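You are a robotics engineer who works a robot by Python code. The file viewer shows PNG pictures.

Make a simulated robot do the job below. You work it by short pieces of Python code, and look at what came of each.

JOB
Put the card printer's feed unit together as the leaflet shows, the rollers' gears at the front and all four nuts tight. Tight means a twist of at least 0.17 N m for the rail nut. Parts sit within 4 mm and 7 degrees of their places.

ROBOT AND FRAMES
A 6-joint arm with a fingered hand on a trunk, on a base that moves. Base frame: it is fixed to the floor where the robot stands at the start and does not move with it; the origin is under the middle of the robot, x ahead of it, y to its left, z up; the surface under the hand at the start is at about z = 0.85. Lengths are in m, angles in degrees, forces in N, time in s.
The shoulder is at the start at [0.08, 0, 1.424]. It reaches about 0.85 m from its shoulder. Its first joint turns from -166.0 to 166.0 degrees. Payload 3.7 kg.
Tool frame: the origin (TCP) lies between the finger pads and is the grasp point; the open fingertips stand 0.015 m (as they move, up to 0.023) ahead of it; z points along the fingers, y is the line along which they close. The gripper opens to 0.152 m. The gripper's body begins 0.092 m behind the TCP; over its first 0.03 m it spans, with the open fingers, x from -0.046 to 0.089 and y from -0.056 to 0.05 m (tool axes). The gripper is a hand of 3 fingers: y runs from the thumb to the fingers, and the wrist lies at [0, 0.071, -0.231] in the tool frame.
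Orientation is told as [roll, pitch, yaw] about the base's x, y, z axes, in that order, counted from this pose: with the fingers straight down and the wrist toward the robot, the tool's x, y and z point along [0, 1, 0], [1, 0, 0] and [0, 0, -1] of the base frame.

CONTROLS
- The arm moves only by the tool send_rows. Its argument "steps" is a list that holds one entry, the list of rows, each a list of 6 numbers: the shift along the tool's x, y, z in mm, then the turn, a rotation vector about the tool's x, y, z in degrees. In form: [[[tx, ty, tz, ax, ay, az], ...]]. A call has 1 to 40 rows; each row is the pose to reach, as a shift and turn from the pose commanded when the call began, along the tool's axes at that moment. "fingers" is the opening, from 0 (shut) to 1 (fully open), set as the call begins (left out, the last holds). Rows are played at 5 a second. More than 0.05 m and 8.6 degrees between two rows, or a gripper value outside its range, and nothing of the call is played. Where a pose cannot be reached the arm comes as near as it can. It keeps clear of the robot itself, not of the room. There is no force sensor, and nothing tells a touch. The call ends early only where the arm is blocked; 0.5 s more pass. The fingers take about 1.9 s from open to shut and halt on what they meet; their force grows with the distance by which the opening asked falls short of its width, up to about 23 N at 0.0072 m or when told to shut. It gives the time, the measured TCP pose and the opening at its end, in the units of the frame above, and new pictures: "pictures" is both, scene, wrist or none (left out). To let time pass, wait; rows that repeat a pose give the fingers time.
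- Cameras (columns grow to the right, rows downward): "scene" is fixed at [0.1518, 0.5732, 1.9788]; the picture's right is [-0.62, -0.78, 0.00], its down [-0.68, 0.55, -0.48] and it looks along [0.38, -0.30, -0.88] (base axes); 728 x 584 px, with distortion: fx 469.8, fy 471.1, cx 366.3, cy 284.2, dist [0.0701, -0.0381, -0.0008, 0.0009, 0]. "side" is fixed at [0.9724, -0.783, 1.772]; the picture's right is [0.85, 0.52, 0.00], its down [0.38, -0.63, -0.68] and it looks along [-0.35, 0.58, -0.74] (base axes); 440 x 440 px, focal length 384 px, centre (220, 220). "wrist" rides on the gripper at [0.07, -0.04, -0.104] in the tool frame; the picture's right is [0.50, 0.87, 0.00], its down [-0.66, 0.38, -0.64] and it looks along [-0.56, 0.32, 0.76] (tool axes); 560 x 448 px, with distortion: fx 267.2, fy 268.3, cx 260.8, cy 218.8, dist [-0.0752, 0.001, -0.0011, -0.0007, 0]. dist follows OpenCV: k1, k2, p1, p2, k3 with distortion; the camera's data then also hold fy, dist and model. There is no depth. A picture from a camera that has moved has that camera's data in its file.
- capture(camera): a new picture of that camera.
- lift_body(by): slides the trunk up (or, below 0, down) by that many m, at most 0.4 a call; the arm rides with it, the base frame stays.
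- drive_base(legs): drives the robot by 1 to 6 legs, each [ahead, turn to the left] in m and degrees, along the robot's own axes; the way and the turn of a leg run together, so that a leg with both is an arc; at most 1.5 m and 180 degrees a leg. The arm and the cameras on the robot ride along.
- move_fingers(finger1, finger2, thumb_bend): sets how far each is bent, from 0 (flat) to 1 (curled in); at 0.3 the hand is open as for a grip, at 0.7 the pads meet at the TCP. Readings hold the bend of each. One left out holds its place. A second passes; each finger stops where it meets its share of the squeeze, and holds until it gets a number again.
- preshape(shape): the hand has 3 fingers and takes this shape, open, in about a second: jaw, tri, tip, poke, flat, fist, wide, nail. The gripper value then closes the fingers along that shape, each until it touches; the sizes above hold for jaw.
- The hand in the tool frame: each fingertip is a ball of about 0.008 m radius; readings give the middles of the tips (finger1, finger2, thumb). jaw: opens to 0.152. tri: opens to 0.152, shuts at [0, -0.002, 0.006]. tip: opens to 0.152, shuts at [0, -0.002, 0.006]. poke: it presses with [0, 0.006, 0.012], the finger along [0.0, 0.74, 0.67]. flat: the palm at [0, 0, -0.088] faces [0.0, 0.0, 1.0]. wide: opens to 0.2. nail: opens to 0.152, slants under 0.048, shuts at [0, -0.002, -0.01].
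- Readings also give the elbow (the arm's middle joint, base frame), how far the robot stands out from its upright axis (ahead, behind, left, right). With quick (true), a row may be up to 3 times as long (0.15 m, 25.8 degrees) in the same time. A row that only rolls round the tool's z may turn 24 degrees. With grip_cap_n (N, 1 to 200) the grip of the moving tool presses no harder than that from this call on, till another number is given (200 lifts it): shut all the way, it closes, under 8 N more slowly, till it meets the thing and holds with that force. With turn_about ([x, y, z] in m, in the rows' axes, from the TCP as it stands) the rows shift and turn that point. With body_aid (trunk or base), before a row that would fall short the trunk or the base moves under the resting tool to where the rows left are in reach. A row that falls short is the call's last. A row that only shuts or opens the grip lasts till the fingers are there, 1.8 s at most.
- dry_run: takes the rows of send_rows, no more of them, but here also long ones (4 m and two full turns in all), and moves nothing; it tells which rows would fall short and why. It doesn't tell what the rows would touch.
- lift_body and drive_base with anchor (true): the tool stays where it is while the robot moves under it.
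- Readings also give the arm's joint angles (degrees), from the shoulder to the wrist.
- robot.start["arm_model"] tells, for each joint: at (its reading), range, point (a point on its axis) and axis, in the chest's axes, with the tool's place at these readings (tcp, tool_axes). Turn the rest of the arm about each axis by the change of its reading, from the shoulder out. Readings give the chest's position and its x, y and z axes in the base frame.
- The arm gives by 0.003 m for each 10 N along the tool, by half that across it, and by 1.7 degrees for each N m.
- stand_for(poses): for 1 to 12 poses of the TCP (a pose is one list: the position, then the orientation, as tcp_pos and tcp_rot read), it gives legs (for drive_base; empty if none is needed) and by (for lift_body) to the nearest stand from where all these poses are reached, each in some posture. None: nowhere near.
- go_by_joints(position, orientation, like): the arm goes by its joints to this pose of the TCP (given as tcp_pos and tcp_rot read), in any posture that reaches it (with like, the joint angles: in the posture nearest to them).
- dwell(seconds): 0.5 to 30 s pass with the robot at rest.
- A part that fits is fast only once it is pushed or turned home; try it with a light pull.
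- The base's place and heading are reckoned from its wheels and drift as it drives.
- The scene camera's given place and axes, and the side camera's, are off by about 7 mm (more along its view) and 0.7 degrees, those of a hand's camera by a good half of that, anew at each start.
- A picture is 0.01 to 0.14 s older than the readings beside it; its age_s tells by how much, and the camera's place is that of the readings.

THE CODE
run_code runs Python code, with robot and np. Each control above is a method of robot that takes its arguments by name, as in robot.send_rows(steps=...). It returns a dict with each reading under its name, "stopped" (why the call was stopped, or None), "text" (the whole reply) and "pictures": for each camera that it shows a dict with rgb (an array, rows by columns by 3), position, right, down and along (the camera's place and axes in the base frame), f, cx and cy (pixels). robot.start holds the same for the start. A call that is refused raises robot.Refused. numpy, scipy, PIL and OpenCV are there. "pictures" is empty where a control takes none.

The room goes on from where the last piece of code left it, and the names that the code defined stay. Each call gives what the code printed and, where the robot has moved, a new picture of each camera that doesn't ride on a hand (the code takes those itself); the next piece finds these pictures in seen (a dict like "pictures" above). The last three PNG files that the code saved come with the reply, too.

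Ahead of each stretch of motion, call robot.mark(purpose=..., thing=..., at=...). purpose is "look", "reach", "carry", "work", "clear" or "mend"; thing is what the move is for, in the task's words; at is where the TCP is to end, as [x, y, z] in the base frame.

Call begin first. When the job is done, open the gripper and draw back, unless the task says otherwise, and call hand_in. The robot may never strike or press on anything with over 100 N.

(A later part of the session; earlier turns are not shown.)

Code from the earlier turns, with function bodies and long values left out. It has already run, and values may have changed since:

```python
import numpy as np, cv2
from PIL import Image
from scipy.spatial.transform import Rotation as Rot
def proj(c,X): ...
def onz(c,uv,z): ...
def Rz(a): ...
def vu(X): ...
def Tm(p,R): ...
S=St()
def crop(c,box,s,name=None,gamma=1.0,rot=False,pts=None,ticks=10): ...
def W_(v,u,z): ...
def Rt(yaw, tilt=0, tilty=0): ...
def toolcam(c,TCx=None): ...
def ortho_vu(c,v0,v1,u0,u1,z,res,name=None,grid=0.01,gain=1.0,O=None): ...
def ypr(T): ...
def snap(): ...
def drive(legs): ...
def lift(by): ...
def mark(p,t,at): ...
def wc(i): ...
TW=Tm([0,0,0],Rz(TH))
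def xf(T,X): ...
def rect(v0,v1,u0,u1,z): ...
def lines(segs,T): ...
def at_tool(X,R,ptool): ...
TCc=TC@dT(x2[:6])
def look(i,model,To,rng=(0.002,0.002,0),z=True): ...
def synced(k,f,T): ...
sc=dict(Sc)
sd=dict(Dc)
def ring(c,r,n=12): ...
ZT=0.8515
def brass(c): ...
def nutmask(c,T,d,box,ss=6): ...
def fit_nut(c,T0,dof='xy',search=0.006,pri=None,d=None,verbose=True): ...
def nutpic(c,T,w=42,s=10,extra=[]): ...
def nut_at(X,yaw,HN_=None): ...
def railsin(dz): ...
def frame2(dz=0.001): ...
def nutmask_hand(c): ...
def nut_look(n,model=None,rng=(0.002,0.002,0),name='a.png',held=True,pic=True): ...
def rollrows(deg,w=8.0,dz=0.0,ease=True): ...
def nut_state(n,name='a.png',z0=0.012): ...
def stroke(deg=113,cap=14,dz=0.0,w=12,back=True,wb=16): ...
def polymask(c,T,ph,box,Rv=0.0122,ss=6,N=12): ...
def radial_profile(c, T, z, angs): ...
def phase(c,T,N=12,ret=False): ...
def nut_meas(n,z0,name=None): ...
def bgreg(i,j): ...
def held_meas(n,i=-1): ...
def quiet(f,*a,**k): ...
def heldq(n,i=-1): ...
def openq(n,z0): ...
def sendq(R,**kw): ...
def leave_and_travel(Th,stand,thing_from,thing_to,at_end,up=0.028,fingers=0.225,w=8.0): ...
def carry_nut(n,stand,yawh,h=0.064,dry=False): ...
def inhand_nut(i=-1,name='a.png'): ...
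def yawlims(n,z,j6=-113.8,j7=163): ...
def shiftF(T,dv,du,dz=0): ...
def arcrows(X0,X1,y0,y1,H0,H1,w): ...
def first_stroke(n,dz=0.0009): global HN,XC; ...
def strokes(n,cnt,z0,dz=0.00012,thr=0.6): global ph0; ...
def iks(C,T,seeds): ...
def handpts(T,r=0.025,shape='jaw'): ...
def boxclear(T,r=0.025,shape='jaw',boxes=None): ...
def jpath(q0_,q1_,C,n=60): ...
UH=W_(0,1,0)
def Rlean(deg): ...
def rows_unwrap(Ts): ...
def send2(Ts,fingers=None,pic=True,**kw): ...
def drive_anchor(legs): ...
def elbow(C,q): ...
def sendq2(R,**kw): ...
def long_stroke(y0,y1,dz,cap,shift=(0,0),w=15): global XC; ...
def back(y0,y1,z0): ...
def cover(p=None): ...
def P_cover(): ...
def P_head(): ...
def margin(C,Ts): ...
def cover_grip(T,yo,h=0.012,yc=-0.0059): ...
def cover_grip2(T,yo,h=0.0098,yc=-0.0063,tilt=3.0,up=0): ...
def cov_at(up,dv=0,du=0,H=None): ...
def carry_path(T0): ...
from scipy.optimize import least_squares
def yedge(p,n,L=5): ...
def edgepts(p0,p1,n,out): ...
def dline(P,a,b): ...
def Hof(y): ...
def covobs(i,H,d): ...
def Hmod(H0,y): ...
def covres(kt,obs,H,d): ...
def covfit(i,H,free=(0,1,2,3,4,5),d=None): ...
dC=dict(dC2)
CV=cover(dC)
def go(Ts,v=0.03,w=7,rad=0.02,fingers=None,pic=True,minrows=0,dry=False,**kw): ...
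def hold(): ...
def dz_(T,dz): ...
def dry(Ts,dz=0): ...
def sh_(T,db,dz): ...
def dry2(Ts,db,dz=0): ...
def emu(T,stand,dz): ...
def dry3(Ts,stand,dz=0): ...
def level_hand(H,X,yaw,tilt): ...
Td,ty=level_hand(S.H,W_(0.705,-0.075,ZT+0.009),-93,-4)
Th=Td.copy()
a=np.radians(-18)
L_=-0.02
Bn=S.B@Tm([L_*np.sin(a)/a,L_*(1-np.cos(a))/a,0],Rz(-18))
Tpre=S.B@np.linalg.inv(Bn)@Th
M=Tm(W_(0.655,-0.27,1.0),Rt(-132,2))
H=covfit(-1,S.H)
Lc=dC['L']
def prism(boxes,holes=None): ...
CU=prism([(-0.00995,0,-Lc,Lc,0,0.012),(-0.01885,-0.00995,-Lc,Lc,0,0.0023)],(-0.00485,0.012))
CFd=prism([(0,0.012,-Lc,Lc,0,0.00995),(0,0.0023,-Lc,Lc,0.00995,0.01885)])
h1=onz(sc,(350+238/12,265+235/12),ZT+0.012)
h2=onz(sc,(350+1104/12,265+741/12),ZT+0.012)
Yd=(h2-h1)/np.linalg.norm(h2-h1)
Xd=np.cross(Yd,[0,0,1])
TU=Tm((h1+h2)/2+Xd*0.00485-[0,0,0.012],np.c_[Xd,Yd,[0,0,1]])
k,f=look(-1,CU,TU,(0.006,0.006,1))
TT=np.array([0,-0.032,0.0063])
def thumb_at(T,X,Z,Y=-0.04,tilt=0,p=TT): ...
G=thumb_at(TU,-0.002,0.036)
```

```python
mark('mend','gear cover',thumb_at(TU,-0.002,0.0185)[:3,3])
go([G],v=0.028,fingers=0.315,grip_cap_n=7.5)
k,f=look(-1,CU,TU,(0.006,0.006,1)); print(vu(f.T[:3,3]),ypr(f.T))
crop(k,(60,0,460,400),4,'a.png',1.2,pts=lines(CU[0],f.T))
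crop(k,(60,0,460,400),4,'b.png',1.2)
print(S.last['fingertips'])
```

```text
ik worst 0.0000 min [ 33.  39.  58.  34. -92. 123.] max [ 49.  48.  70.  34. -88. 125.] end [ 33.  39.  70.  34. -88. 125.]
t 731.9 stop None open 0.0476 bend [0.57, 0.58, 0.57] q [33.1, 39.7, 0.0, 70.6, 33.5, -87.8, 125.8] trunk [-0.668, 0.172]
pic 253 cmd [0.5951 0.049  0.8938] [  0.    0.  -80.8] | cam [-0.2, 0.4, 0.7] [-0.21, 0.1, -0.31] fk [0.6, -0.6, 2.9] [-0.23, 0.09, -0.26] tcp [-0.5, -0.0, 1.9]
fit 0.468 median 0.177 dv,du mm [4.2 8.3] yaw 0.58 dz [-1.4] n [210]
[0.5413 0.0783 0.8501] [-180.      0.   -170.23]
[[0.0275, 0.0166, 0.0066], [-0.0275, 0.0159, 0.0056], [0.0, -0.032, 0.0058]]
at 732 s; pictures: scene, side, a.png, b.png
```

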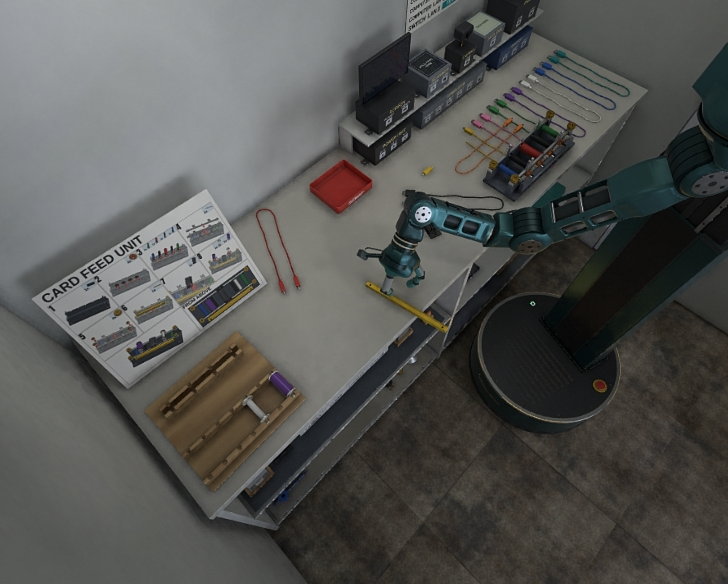

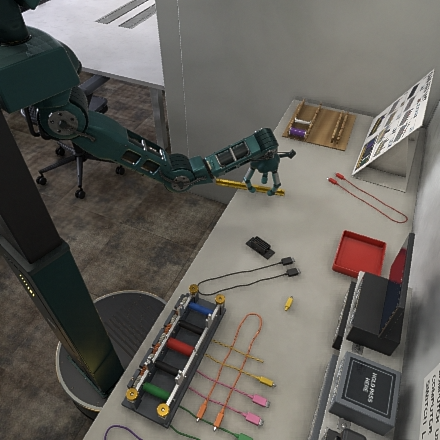

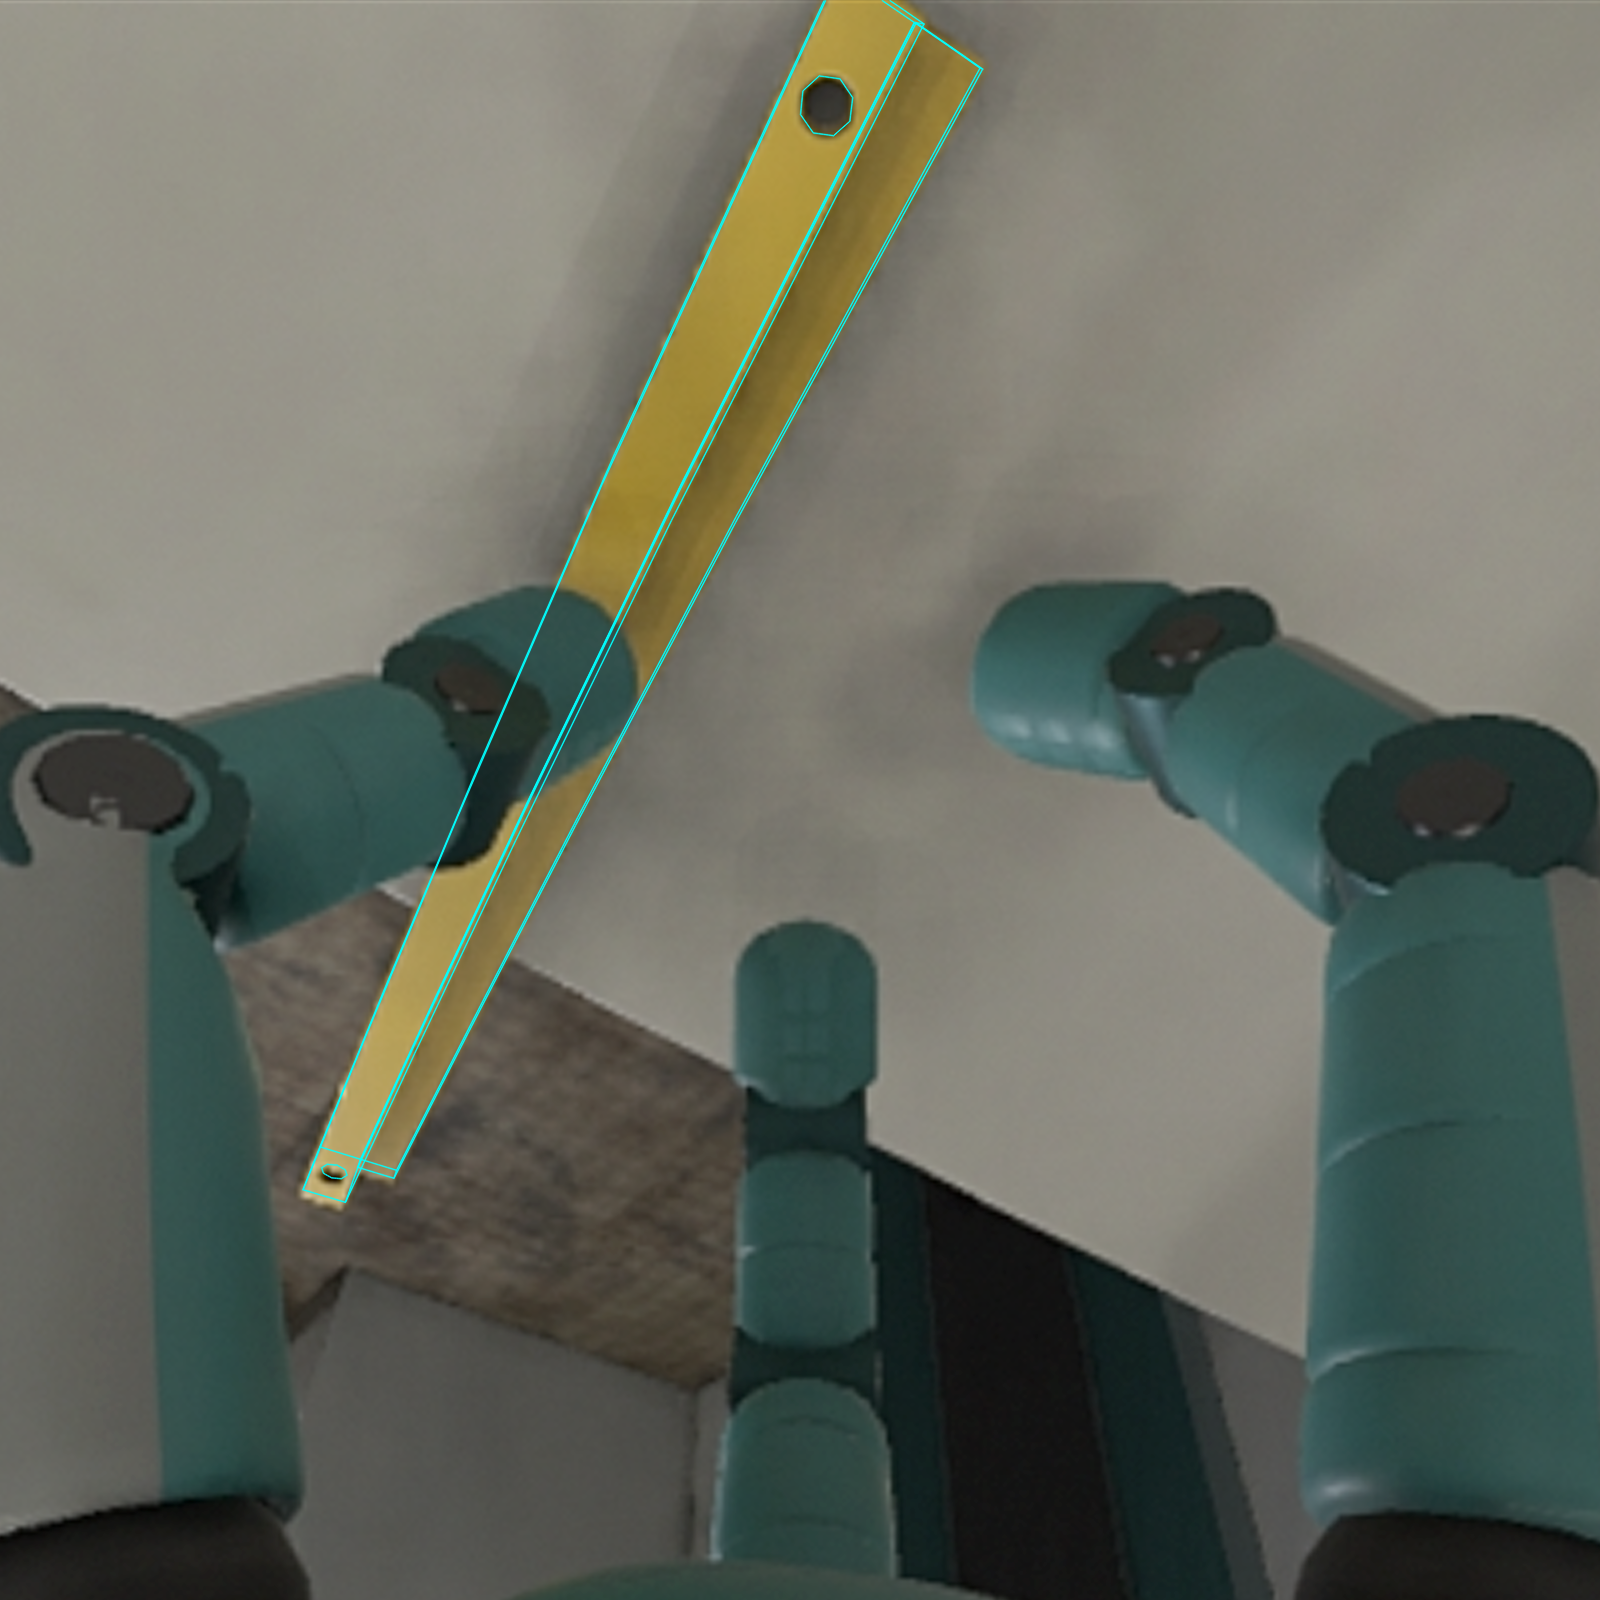

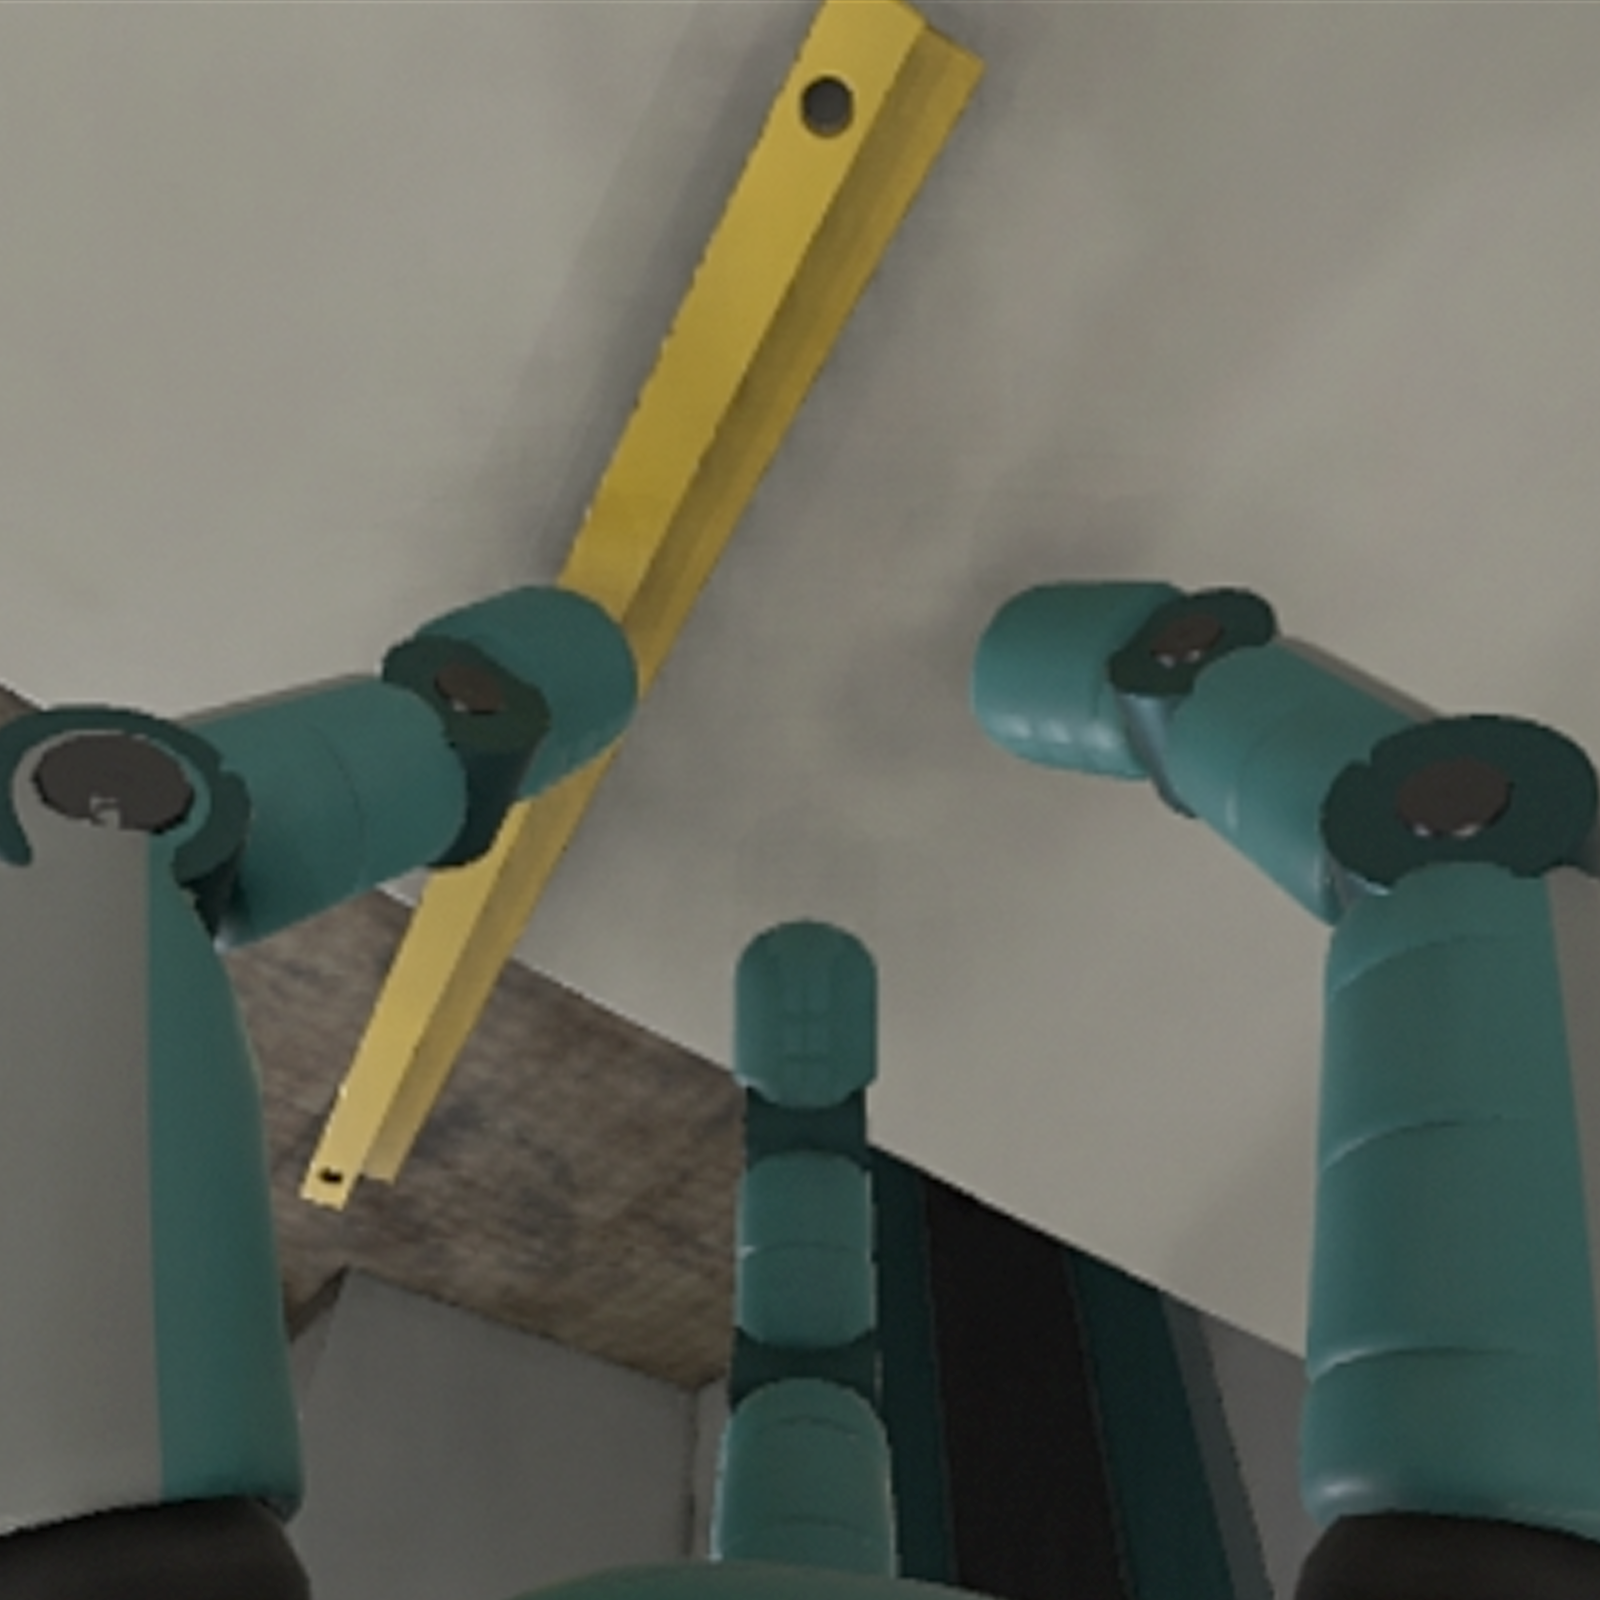

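```python
k=wc(253)
a=crop(k,(250,0,320,45),14,None,1.2); b=crop(k,(115,270,185,315),14,None,1.2)
k0=wc(252); c_=crop(k0,(0,80,35,102.5),28,None,1.2); d_=crop(k0,(0,180,70,225),14,None,1.2)
Image.fromarray(np.vstack([np.hstack([a,b]),np.hstack([c_,d_])])).save('a.png')
# profile across the cover in picture 252
for row in (150,180,210):
    xs=np.arange(0,50); print(row,[int(x) for x in k0['rgb'][row,:50,0]])
```

```text
150 [87, 86, 86, 84, 83, 79, 76, 73, 71, 66, 62, 85, 113, 114, 118, 120, 123, 127, 132, 136, 141, 142, 119, 75, 65, 82, 100, 102, 104, 108, 114, 120, 125, 125, 129, 130, 130, 132, 133, 134, 133, 133, 135, 134, 135, 134, 134, 135, 136, 136]
180 [178, 181, 181, 182, 182, 180, 181, 180, 182, 184, 182, 137, 96, 87, 87, 85, 85, 82, 79, 76, 74, 70, 71, 100, 112, 117, 122, 127, 130, 133, 135, 138, 136, 114, 66, 79, 102, 111, 115, 119, 123, 126, 128, 128, 128, 130, 132, 133, 133, 135]
210 [155, 154, 154, 153, 152, 153, 154, 153, 152, 151, 149, 147, 147, 156, 175, 182, 186, 187, 185, 184, 184, 187, 188, 185, 158, 106, 90, 91, 89, 85, 85, 81, 79, 74, 74, 94, 121, 125, 126, 130, 133, 137, 141, 139, 122, 77, 76, 104, 116, 115]
at 732 s; pictures: a.png
```

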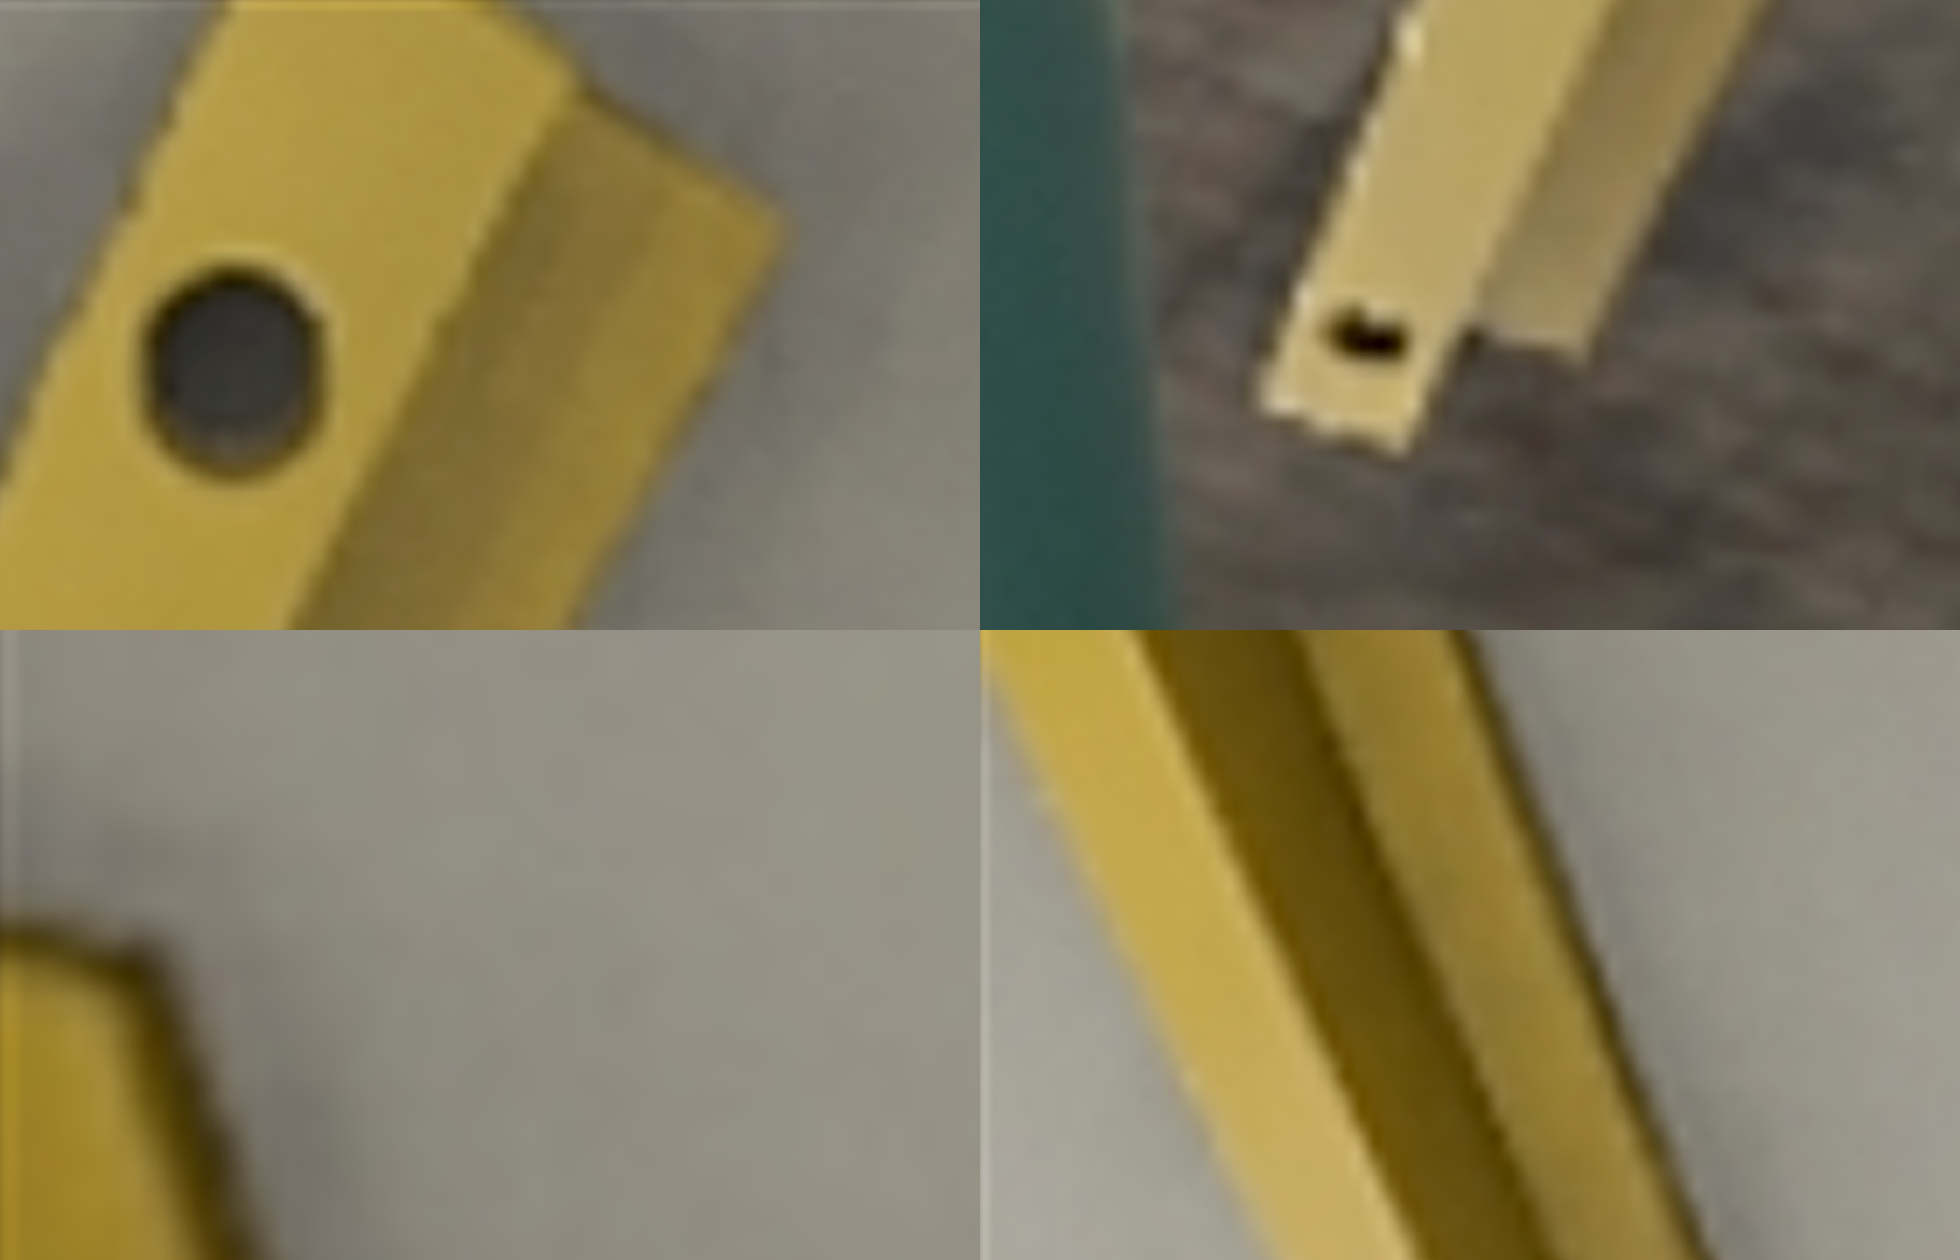

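```python
k=wc(253); k0=wc(252)
A_=lambda x,y:np.array([250+x/14,y/14]); B_=lambda x,y:np.array([115+(x-980)/14,270+y/14])
def resU(z):
    T=f.T@Tm(z[:3]*1e-3,Rz(z[3])@Rot.from_euler('x',z[9],degrees=True).as_matrix()); L,st,t=z[4:7]*1e-3; H=0.012
    P=[((-0.005,-0.112,H),A_(235,372),3),((-0.005,0.112,H),B_(1368,335),3),((0,L,H),B_(1254,405),1),((-0.010,L,H),B_(1405,458),1),((-0.019,L,H-st),B_(1585,362),1),((-0.019,-L,H-st),A_(787,218),1),((-0.010,-L,H),A_(582,78),1)]
    r=[w*(proj(k,xf(T,X))-p) for X,p,w in P]
    T0=T@Tm([z[7]*1e-3,0,z[8]*1e-3],np.eye(3)); out=[]
    for (X,Z),pts in (((0,H),[(13.5,210)]),((-0.010,H),[(11.1,180),(24.4,210)]),((-0.010,H-st),[(11.0,150),(22.9,180),(34.9,210)]),((-0.019,H-st),[(22.4,150),(33.2,180),(44.3,210)]),((-0.019,H-st-t),[(24.9,150),(35.5,180),(46.5,210)])):
        uv=proj(k0,xf(T0,np.linspace((X,-L,Z),(X,0.05,Z),100)))
        out+=[np.interp(y,uv[:,1],uv[:,0])-x for x,y in pts]
    return np.r_[np.concatenate(r),out,z[7]*0.1,z[8]*0.1,z[9]*2]
r=least_squares(resU,np.array([0,0,0,0,124,9.7,2.3,0,0,0.])); print(np.round(r.x,2),np.round(r.fun,1))
z=r.x; TUf=f.T@Tm(z[:3]*1e-3,Rz(z[3])); print(vu(TUf[:3,3]),ypr(TUf),'block top above bench',TUf[2,3]+0.012-ZT)
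print('tips rel',np.round(xf(np.linalg.inv(TUf)@k['Tw'],k['tips'])*1e3,1).tolist())
```

```text
[  0.2   -0.02   1.21  -0.07 123.91  10.32   2.3    0.45   0.3    0.14] [-0.1  0.   0.1  0.4  0.1 -0.1 -0.  -0.8 -0.4 -0.5  0.1  0.8  0.1 -0.8 -0.   0.1  0.1 -0.  -0.3 -0.1  0.1 -0.   0.2  0.  -0.1  0.   0.   0.   0.3]
[0.5413 0.0785 0.8513] [-180.      0.   -170.29] block top above bench 0.011829730694401963
tips rel [[-55.1, -75.4, 37.2], [-53.6, -20.5, 38.0], [-6.1, -48.6, 37.8]]
at 732 s; pictures: none, as the robot has not moved
```

```python
TU=TUf.copy()
S.rel=np.linalg.inv(S.B)@k['Tw']
TT=np.array([0,-0.032,0.006]); Yp=-0.047
go([thumb_at(TU,-0.0022,0.024,Yp),thumb_at(TU,-0.0022,0.0184,Yp)],v=0.004,rad=0.002,pic=False)
go([thumb_at(TU,0.008,0.0186,Yp),thumb_at(TU,0.017,0.0182,Yp)],v=0.0025,rad=0.003)
k=wc(-1); print('tips rel',np.round(xf(np.linalg.inv(TU)@k['Tw'],k['tips'])*1e3,1).tolist())
crop(k,(60,0,460,400),4,'a.png',1.2,pts=lines(CFd[0],TU))
crop(k,(60,0,460,400),4,'b.png',1.2)
```

```text
ik worst 0.0000 min [ 33.  39.  67.  34. -87. 123.] max [ 33.  39.  70.  34. -85. 125.] end [ 33.  39.  67.  34. -85. 123.]
t 733.3 stop None open 0.048 bend [0.57, 0.58, 0.57] q [33.0, 39.6, 0.0, 66.9, 34.6, -85.0, 123.1] trunk [-0.668, 0.172]
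ik worst 0.0000 min [ 31.  39.  63.  34. -84. 123.] max [ 33.  41.  67.  34. -82. 124.] end [ 31.  41.  63.  34. -82. 124.]
t 735.4 stop None open 0.0468 bend [0.57, 0.58, 0.58] q [31.1, 41.4, 0.0, 63.0, 34.0, -82.3, 123.5] trunk [-0.668, 0.172]
pic 254 cmd [0.5902 0.0717 0.8758] [  0.     0.   -80.29] | cam [0.1, -0.0, -0.7] [0.32, -0.17, 0.25] fk [0.3, 0.1, 2.1] [0.33, -0.19, 0.23] tcp [-0.0, -0.6, 0.5]
tips rel [[-31.3, -74.6, 18.2], [-30.8, -19.6, 19.4], [18.1, -47.1, 17.4]]
at 735 s; pictures: scene, side, a.png, b.png
```

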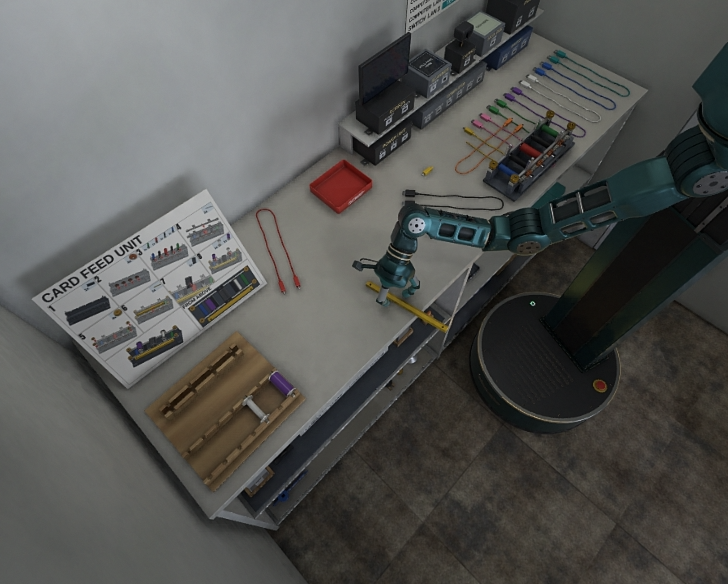

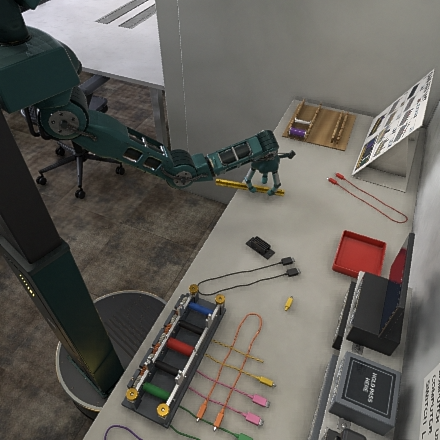

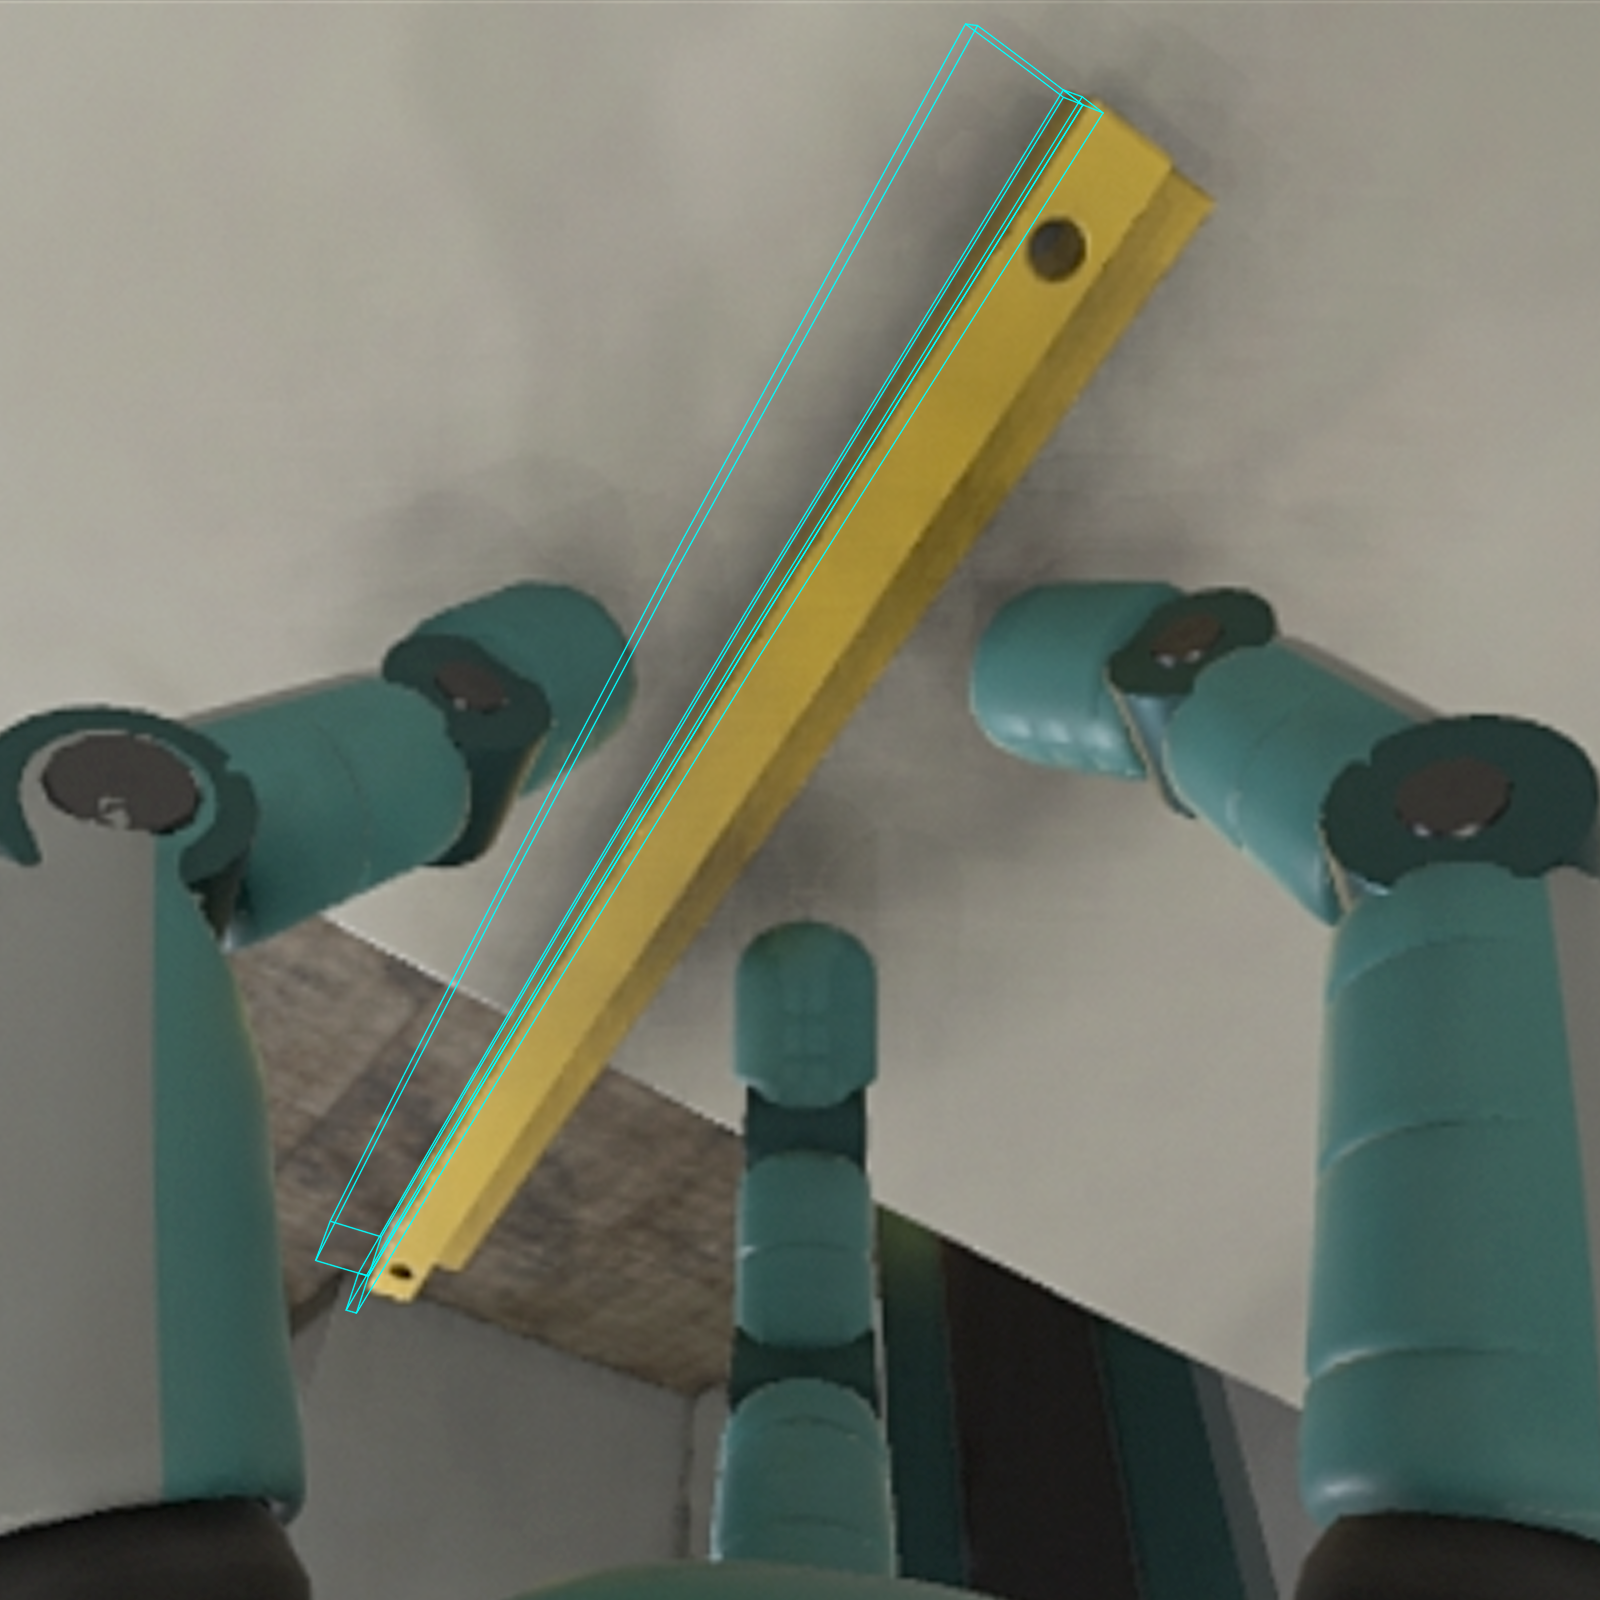

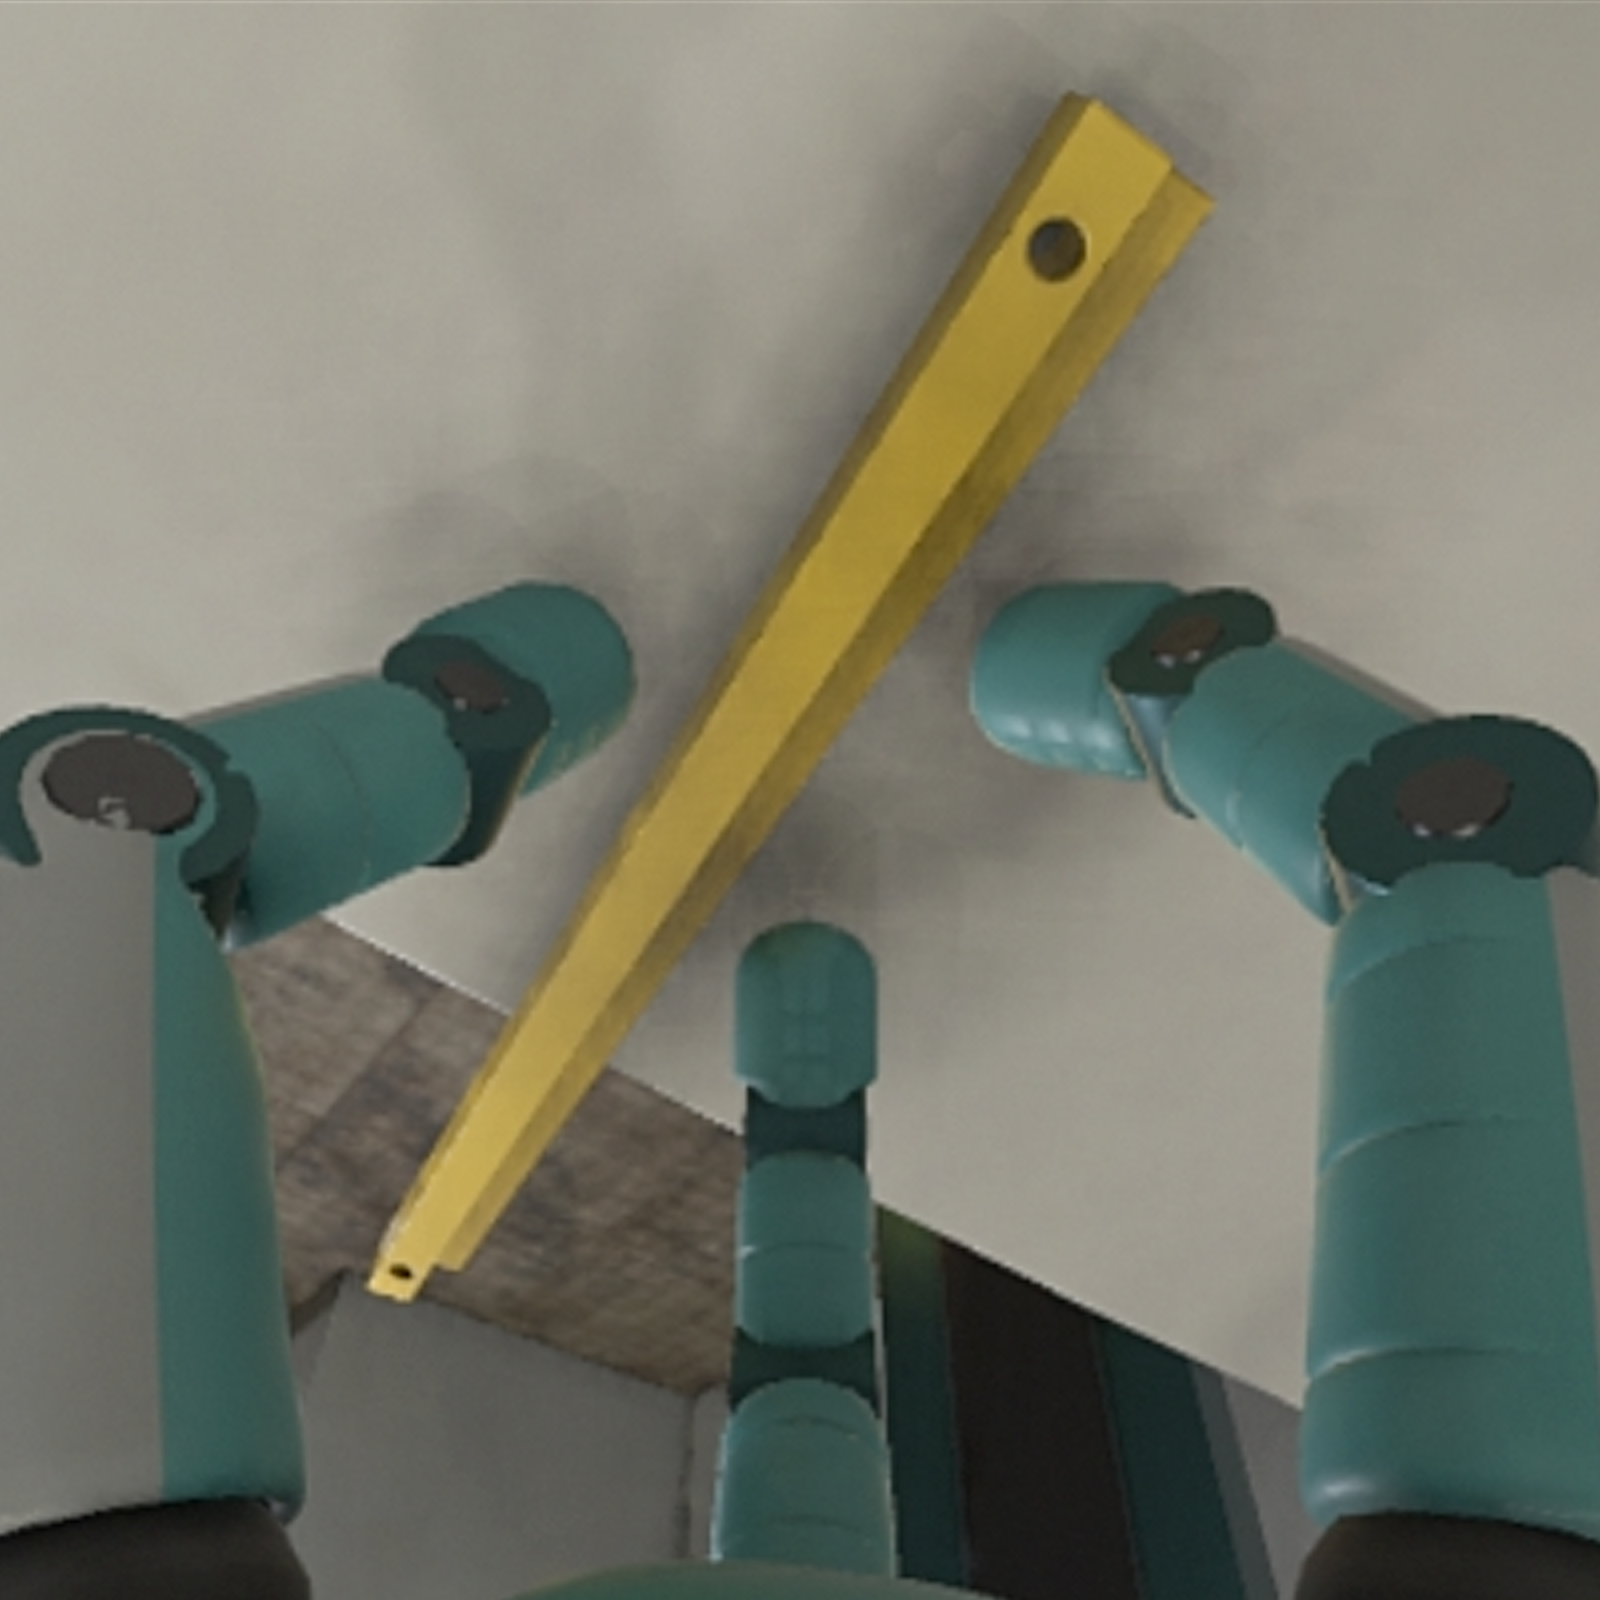

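```python
k,f=look(-1,CU,TU,(0.002,0.002,0))
for p in ((330,918),(500,1010),(620,1073),(735,1135),(890,1205),(1290,1403)):
    X=onz(k,(60+p[0]/4,p[1]/4),ZT); print(vu(X),np.round(xf(np.linalg.inv(TU),X)*1e3,1))
FF=np.array([0,0.016,0.006])
def fing_at(T,X,Z,Y,tilt): return thumb_at(T,X,Z,Y,tilt,FF)
Ys=0.087; ta=25
def arc1(th):
    a=np.radians(th); E=0.019*np.array([-np.cos(a),np.sin(a)])
    c1=E+[-0.0042,-0.00695]; c2=0.0175*np.array([-np.cos(a),np.sin(a)])+0.008*np.array([-np.sin(a),-np.cos(a)])
    w=np.clip((th-25)/20,0,1); return c1*(1-w)+c2*w
P1=[fing_at(TU,-0.032,0.022,0.03,15),fing_at(TU,-0.032,0.016,Ys,ta),fing_at(TU,-0.032,0.004,Ys,ta)]
go(P1,v=0.02,w=5,rad=[0.03,0.01],dry=True)
print([np.round(arc1(t)*1e3,1).tolist() for t in range(0,91,15)])
```

```text
fit 0.436 median 0.213 dv,du mm [-0.1 -0.5] yaw 0.14 dz [0.6] n [439]
[0.5086 0.108  0.8515] [34.6 27.3  0.2]
[0.5076 0.0748 0.8515] [ 2.  33.9  0.2]
[0.5071 0.0485 0.8515] [-23.8  38.8   0.2]
[0.5059 0.0201 0.8515] [-51.6  44.8   0.2]
[ 0.5076 -0.0209  0.8515] [-92.3  50.    0.2]
[ 0.5052 -0.1818  0.8515] [-250.5   79.5    0.2]
ik worst 0.0000 min [ 31.  10.  67.  35. -84. 124.] max [ 33.  39. 104.  54. -75. 128.] end [ 33.  10. 102.  54. -75. 124.]
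9 rows every row is in reach
fingertips at the last pose, as now bent (base frame): [[0.459, 0.152, 0.855], [0.406, 0.133, 0.856], [0.418, 0.185, 0.876]]
[[-23.2, -7.0], [-22.6, -2.0], [-20.3, 2.4], [-18.0, 6.7], [-15.7, 11.2], [-12.3, 14.8], [-8.0, 17.5]]
at 735 s; pictures: scene, side
```

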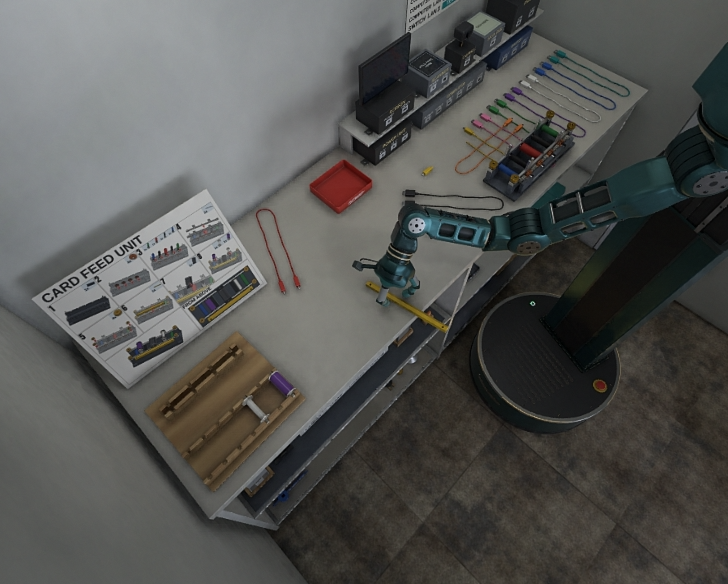

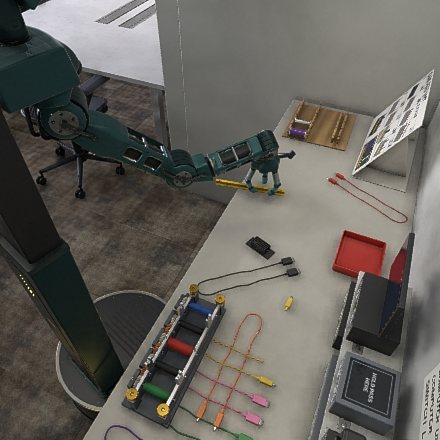

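```python
Ys=0.092
mark('mend','gear cover',fing_at(TU,-0.0123,0.0148,Ys,ta)[:3,3])
go([fing_at(TU,-0.032,0.022,0.03,15),fing_at(TU,-0.032,0.016,Ys,ta),fing_at(TU,-0.032,-0.004,Ys,ta)],v=0.018,w=5,rad=[0.03,0.008])
k,f=look(-1,CU,TU,(0.004,0.004,1)); k2=synced(k,f,TU)
print('tips rel',np.round(xf(np.linalg.inv(TU)@k2['Tw'],k['tips'])*1e3,1).tolist())
crop(k,(60,0,460,400),4,'a.png',1.2,pts=lines(CU[0],f.T))
```

```text
ik worst 0.0000 min [ 31.   9.  67.  35. -84. 123.] max [ 32.  39. 104.  54. -74. 128.] end [ 32.   9. 102.  54. -74. 123.]
t 737.8 stop None open 0.0468 bend [0.57, 0.58, 0.58] q [32.6, 9.3, 0.0, 101.9, 55.0, -74.2, 123.2] trunk [-0.668, 0.172]
pic 255 cmd [0.454  0.0433 0.8595] [  0.    25.   -80.29] | cam [-1.1, -0.4, 0.3] [0.53, -0.19, 0.07] fk [0.9, -0.6, 3.1] [0.45, -0.24, 0.02] tcp [-0.6, 0.2, 0.3]
fit 0.51 median 0.219 dv,du mm [-1.7 -1.6] yaw -0.01 dz [2.6] n [330]
tips rel [[-30.7, 65.9, -6.5], [-30.5, 120.9, -5.0], [14.5, 93.1, 13.9]]
at 738 s; pictures: scene, side, a.png
```

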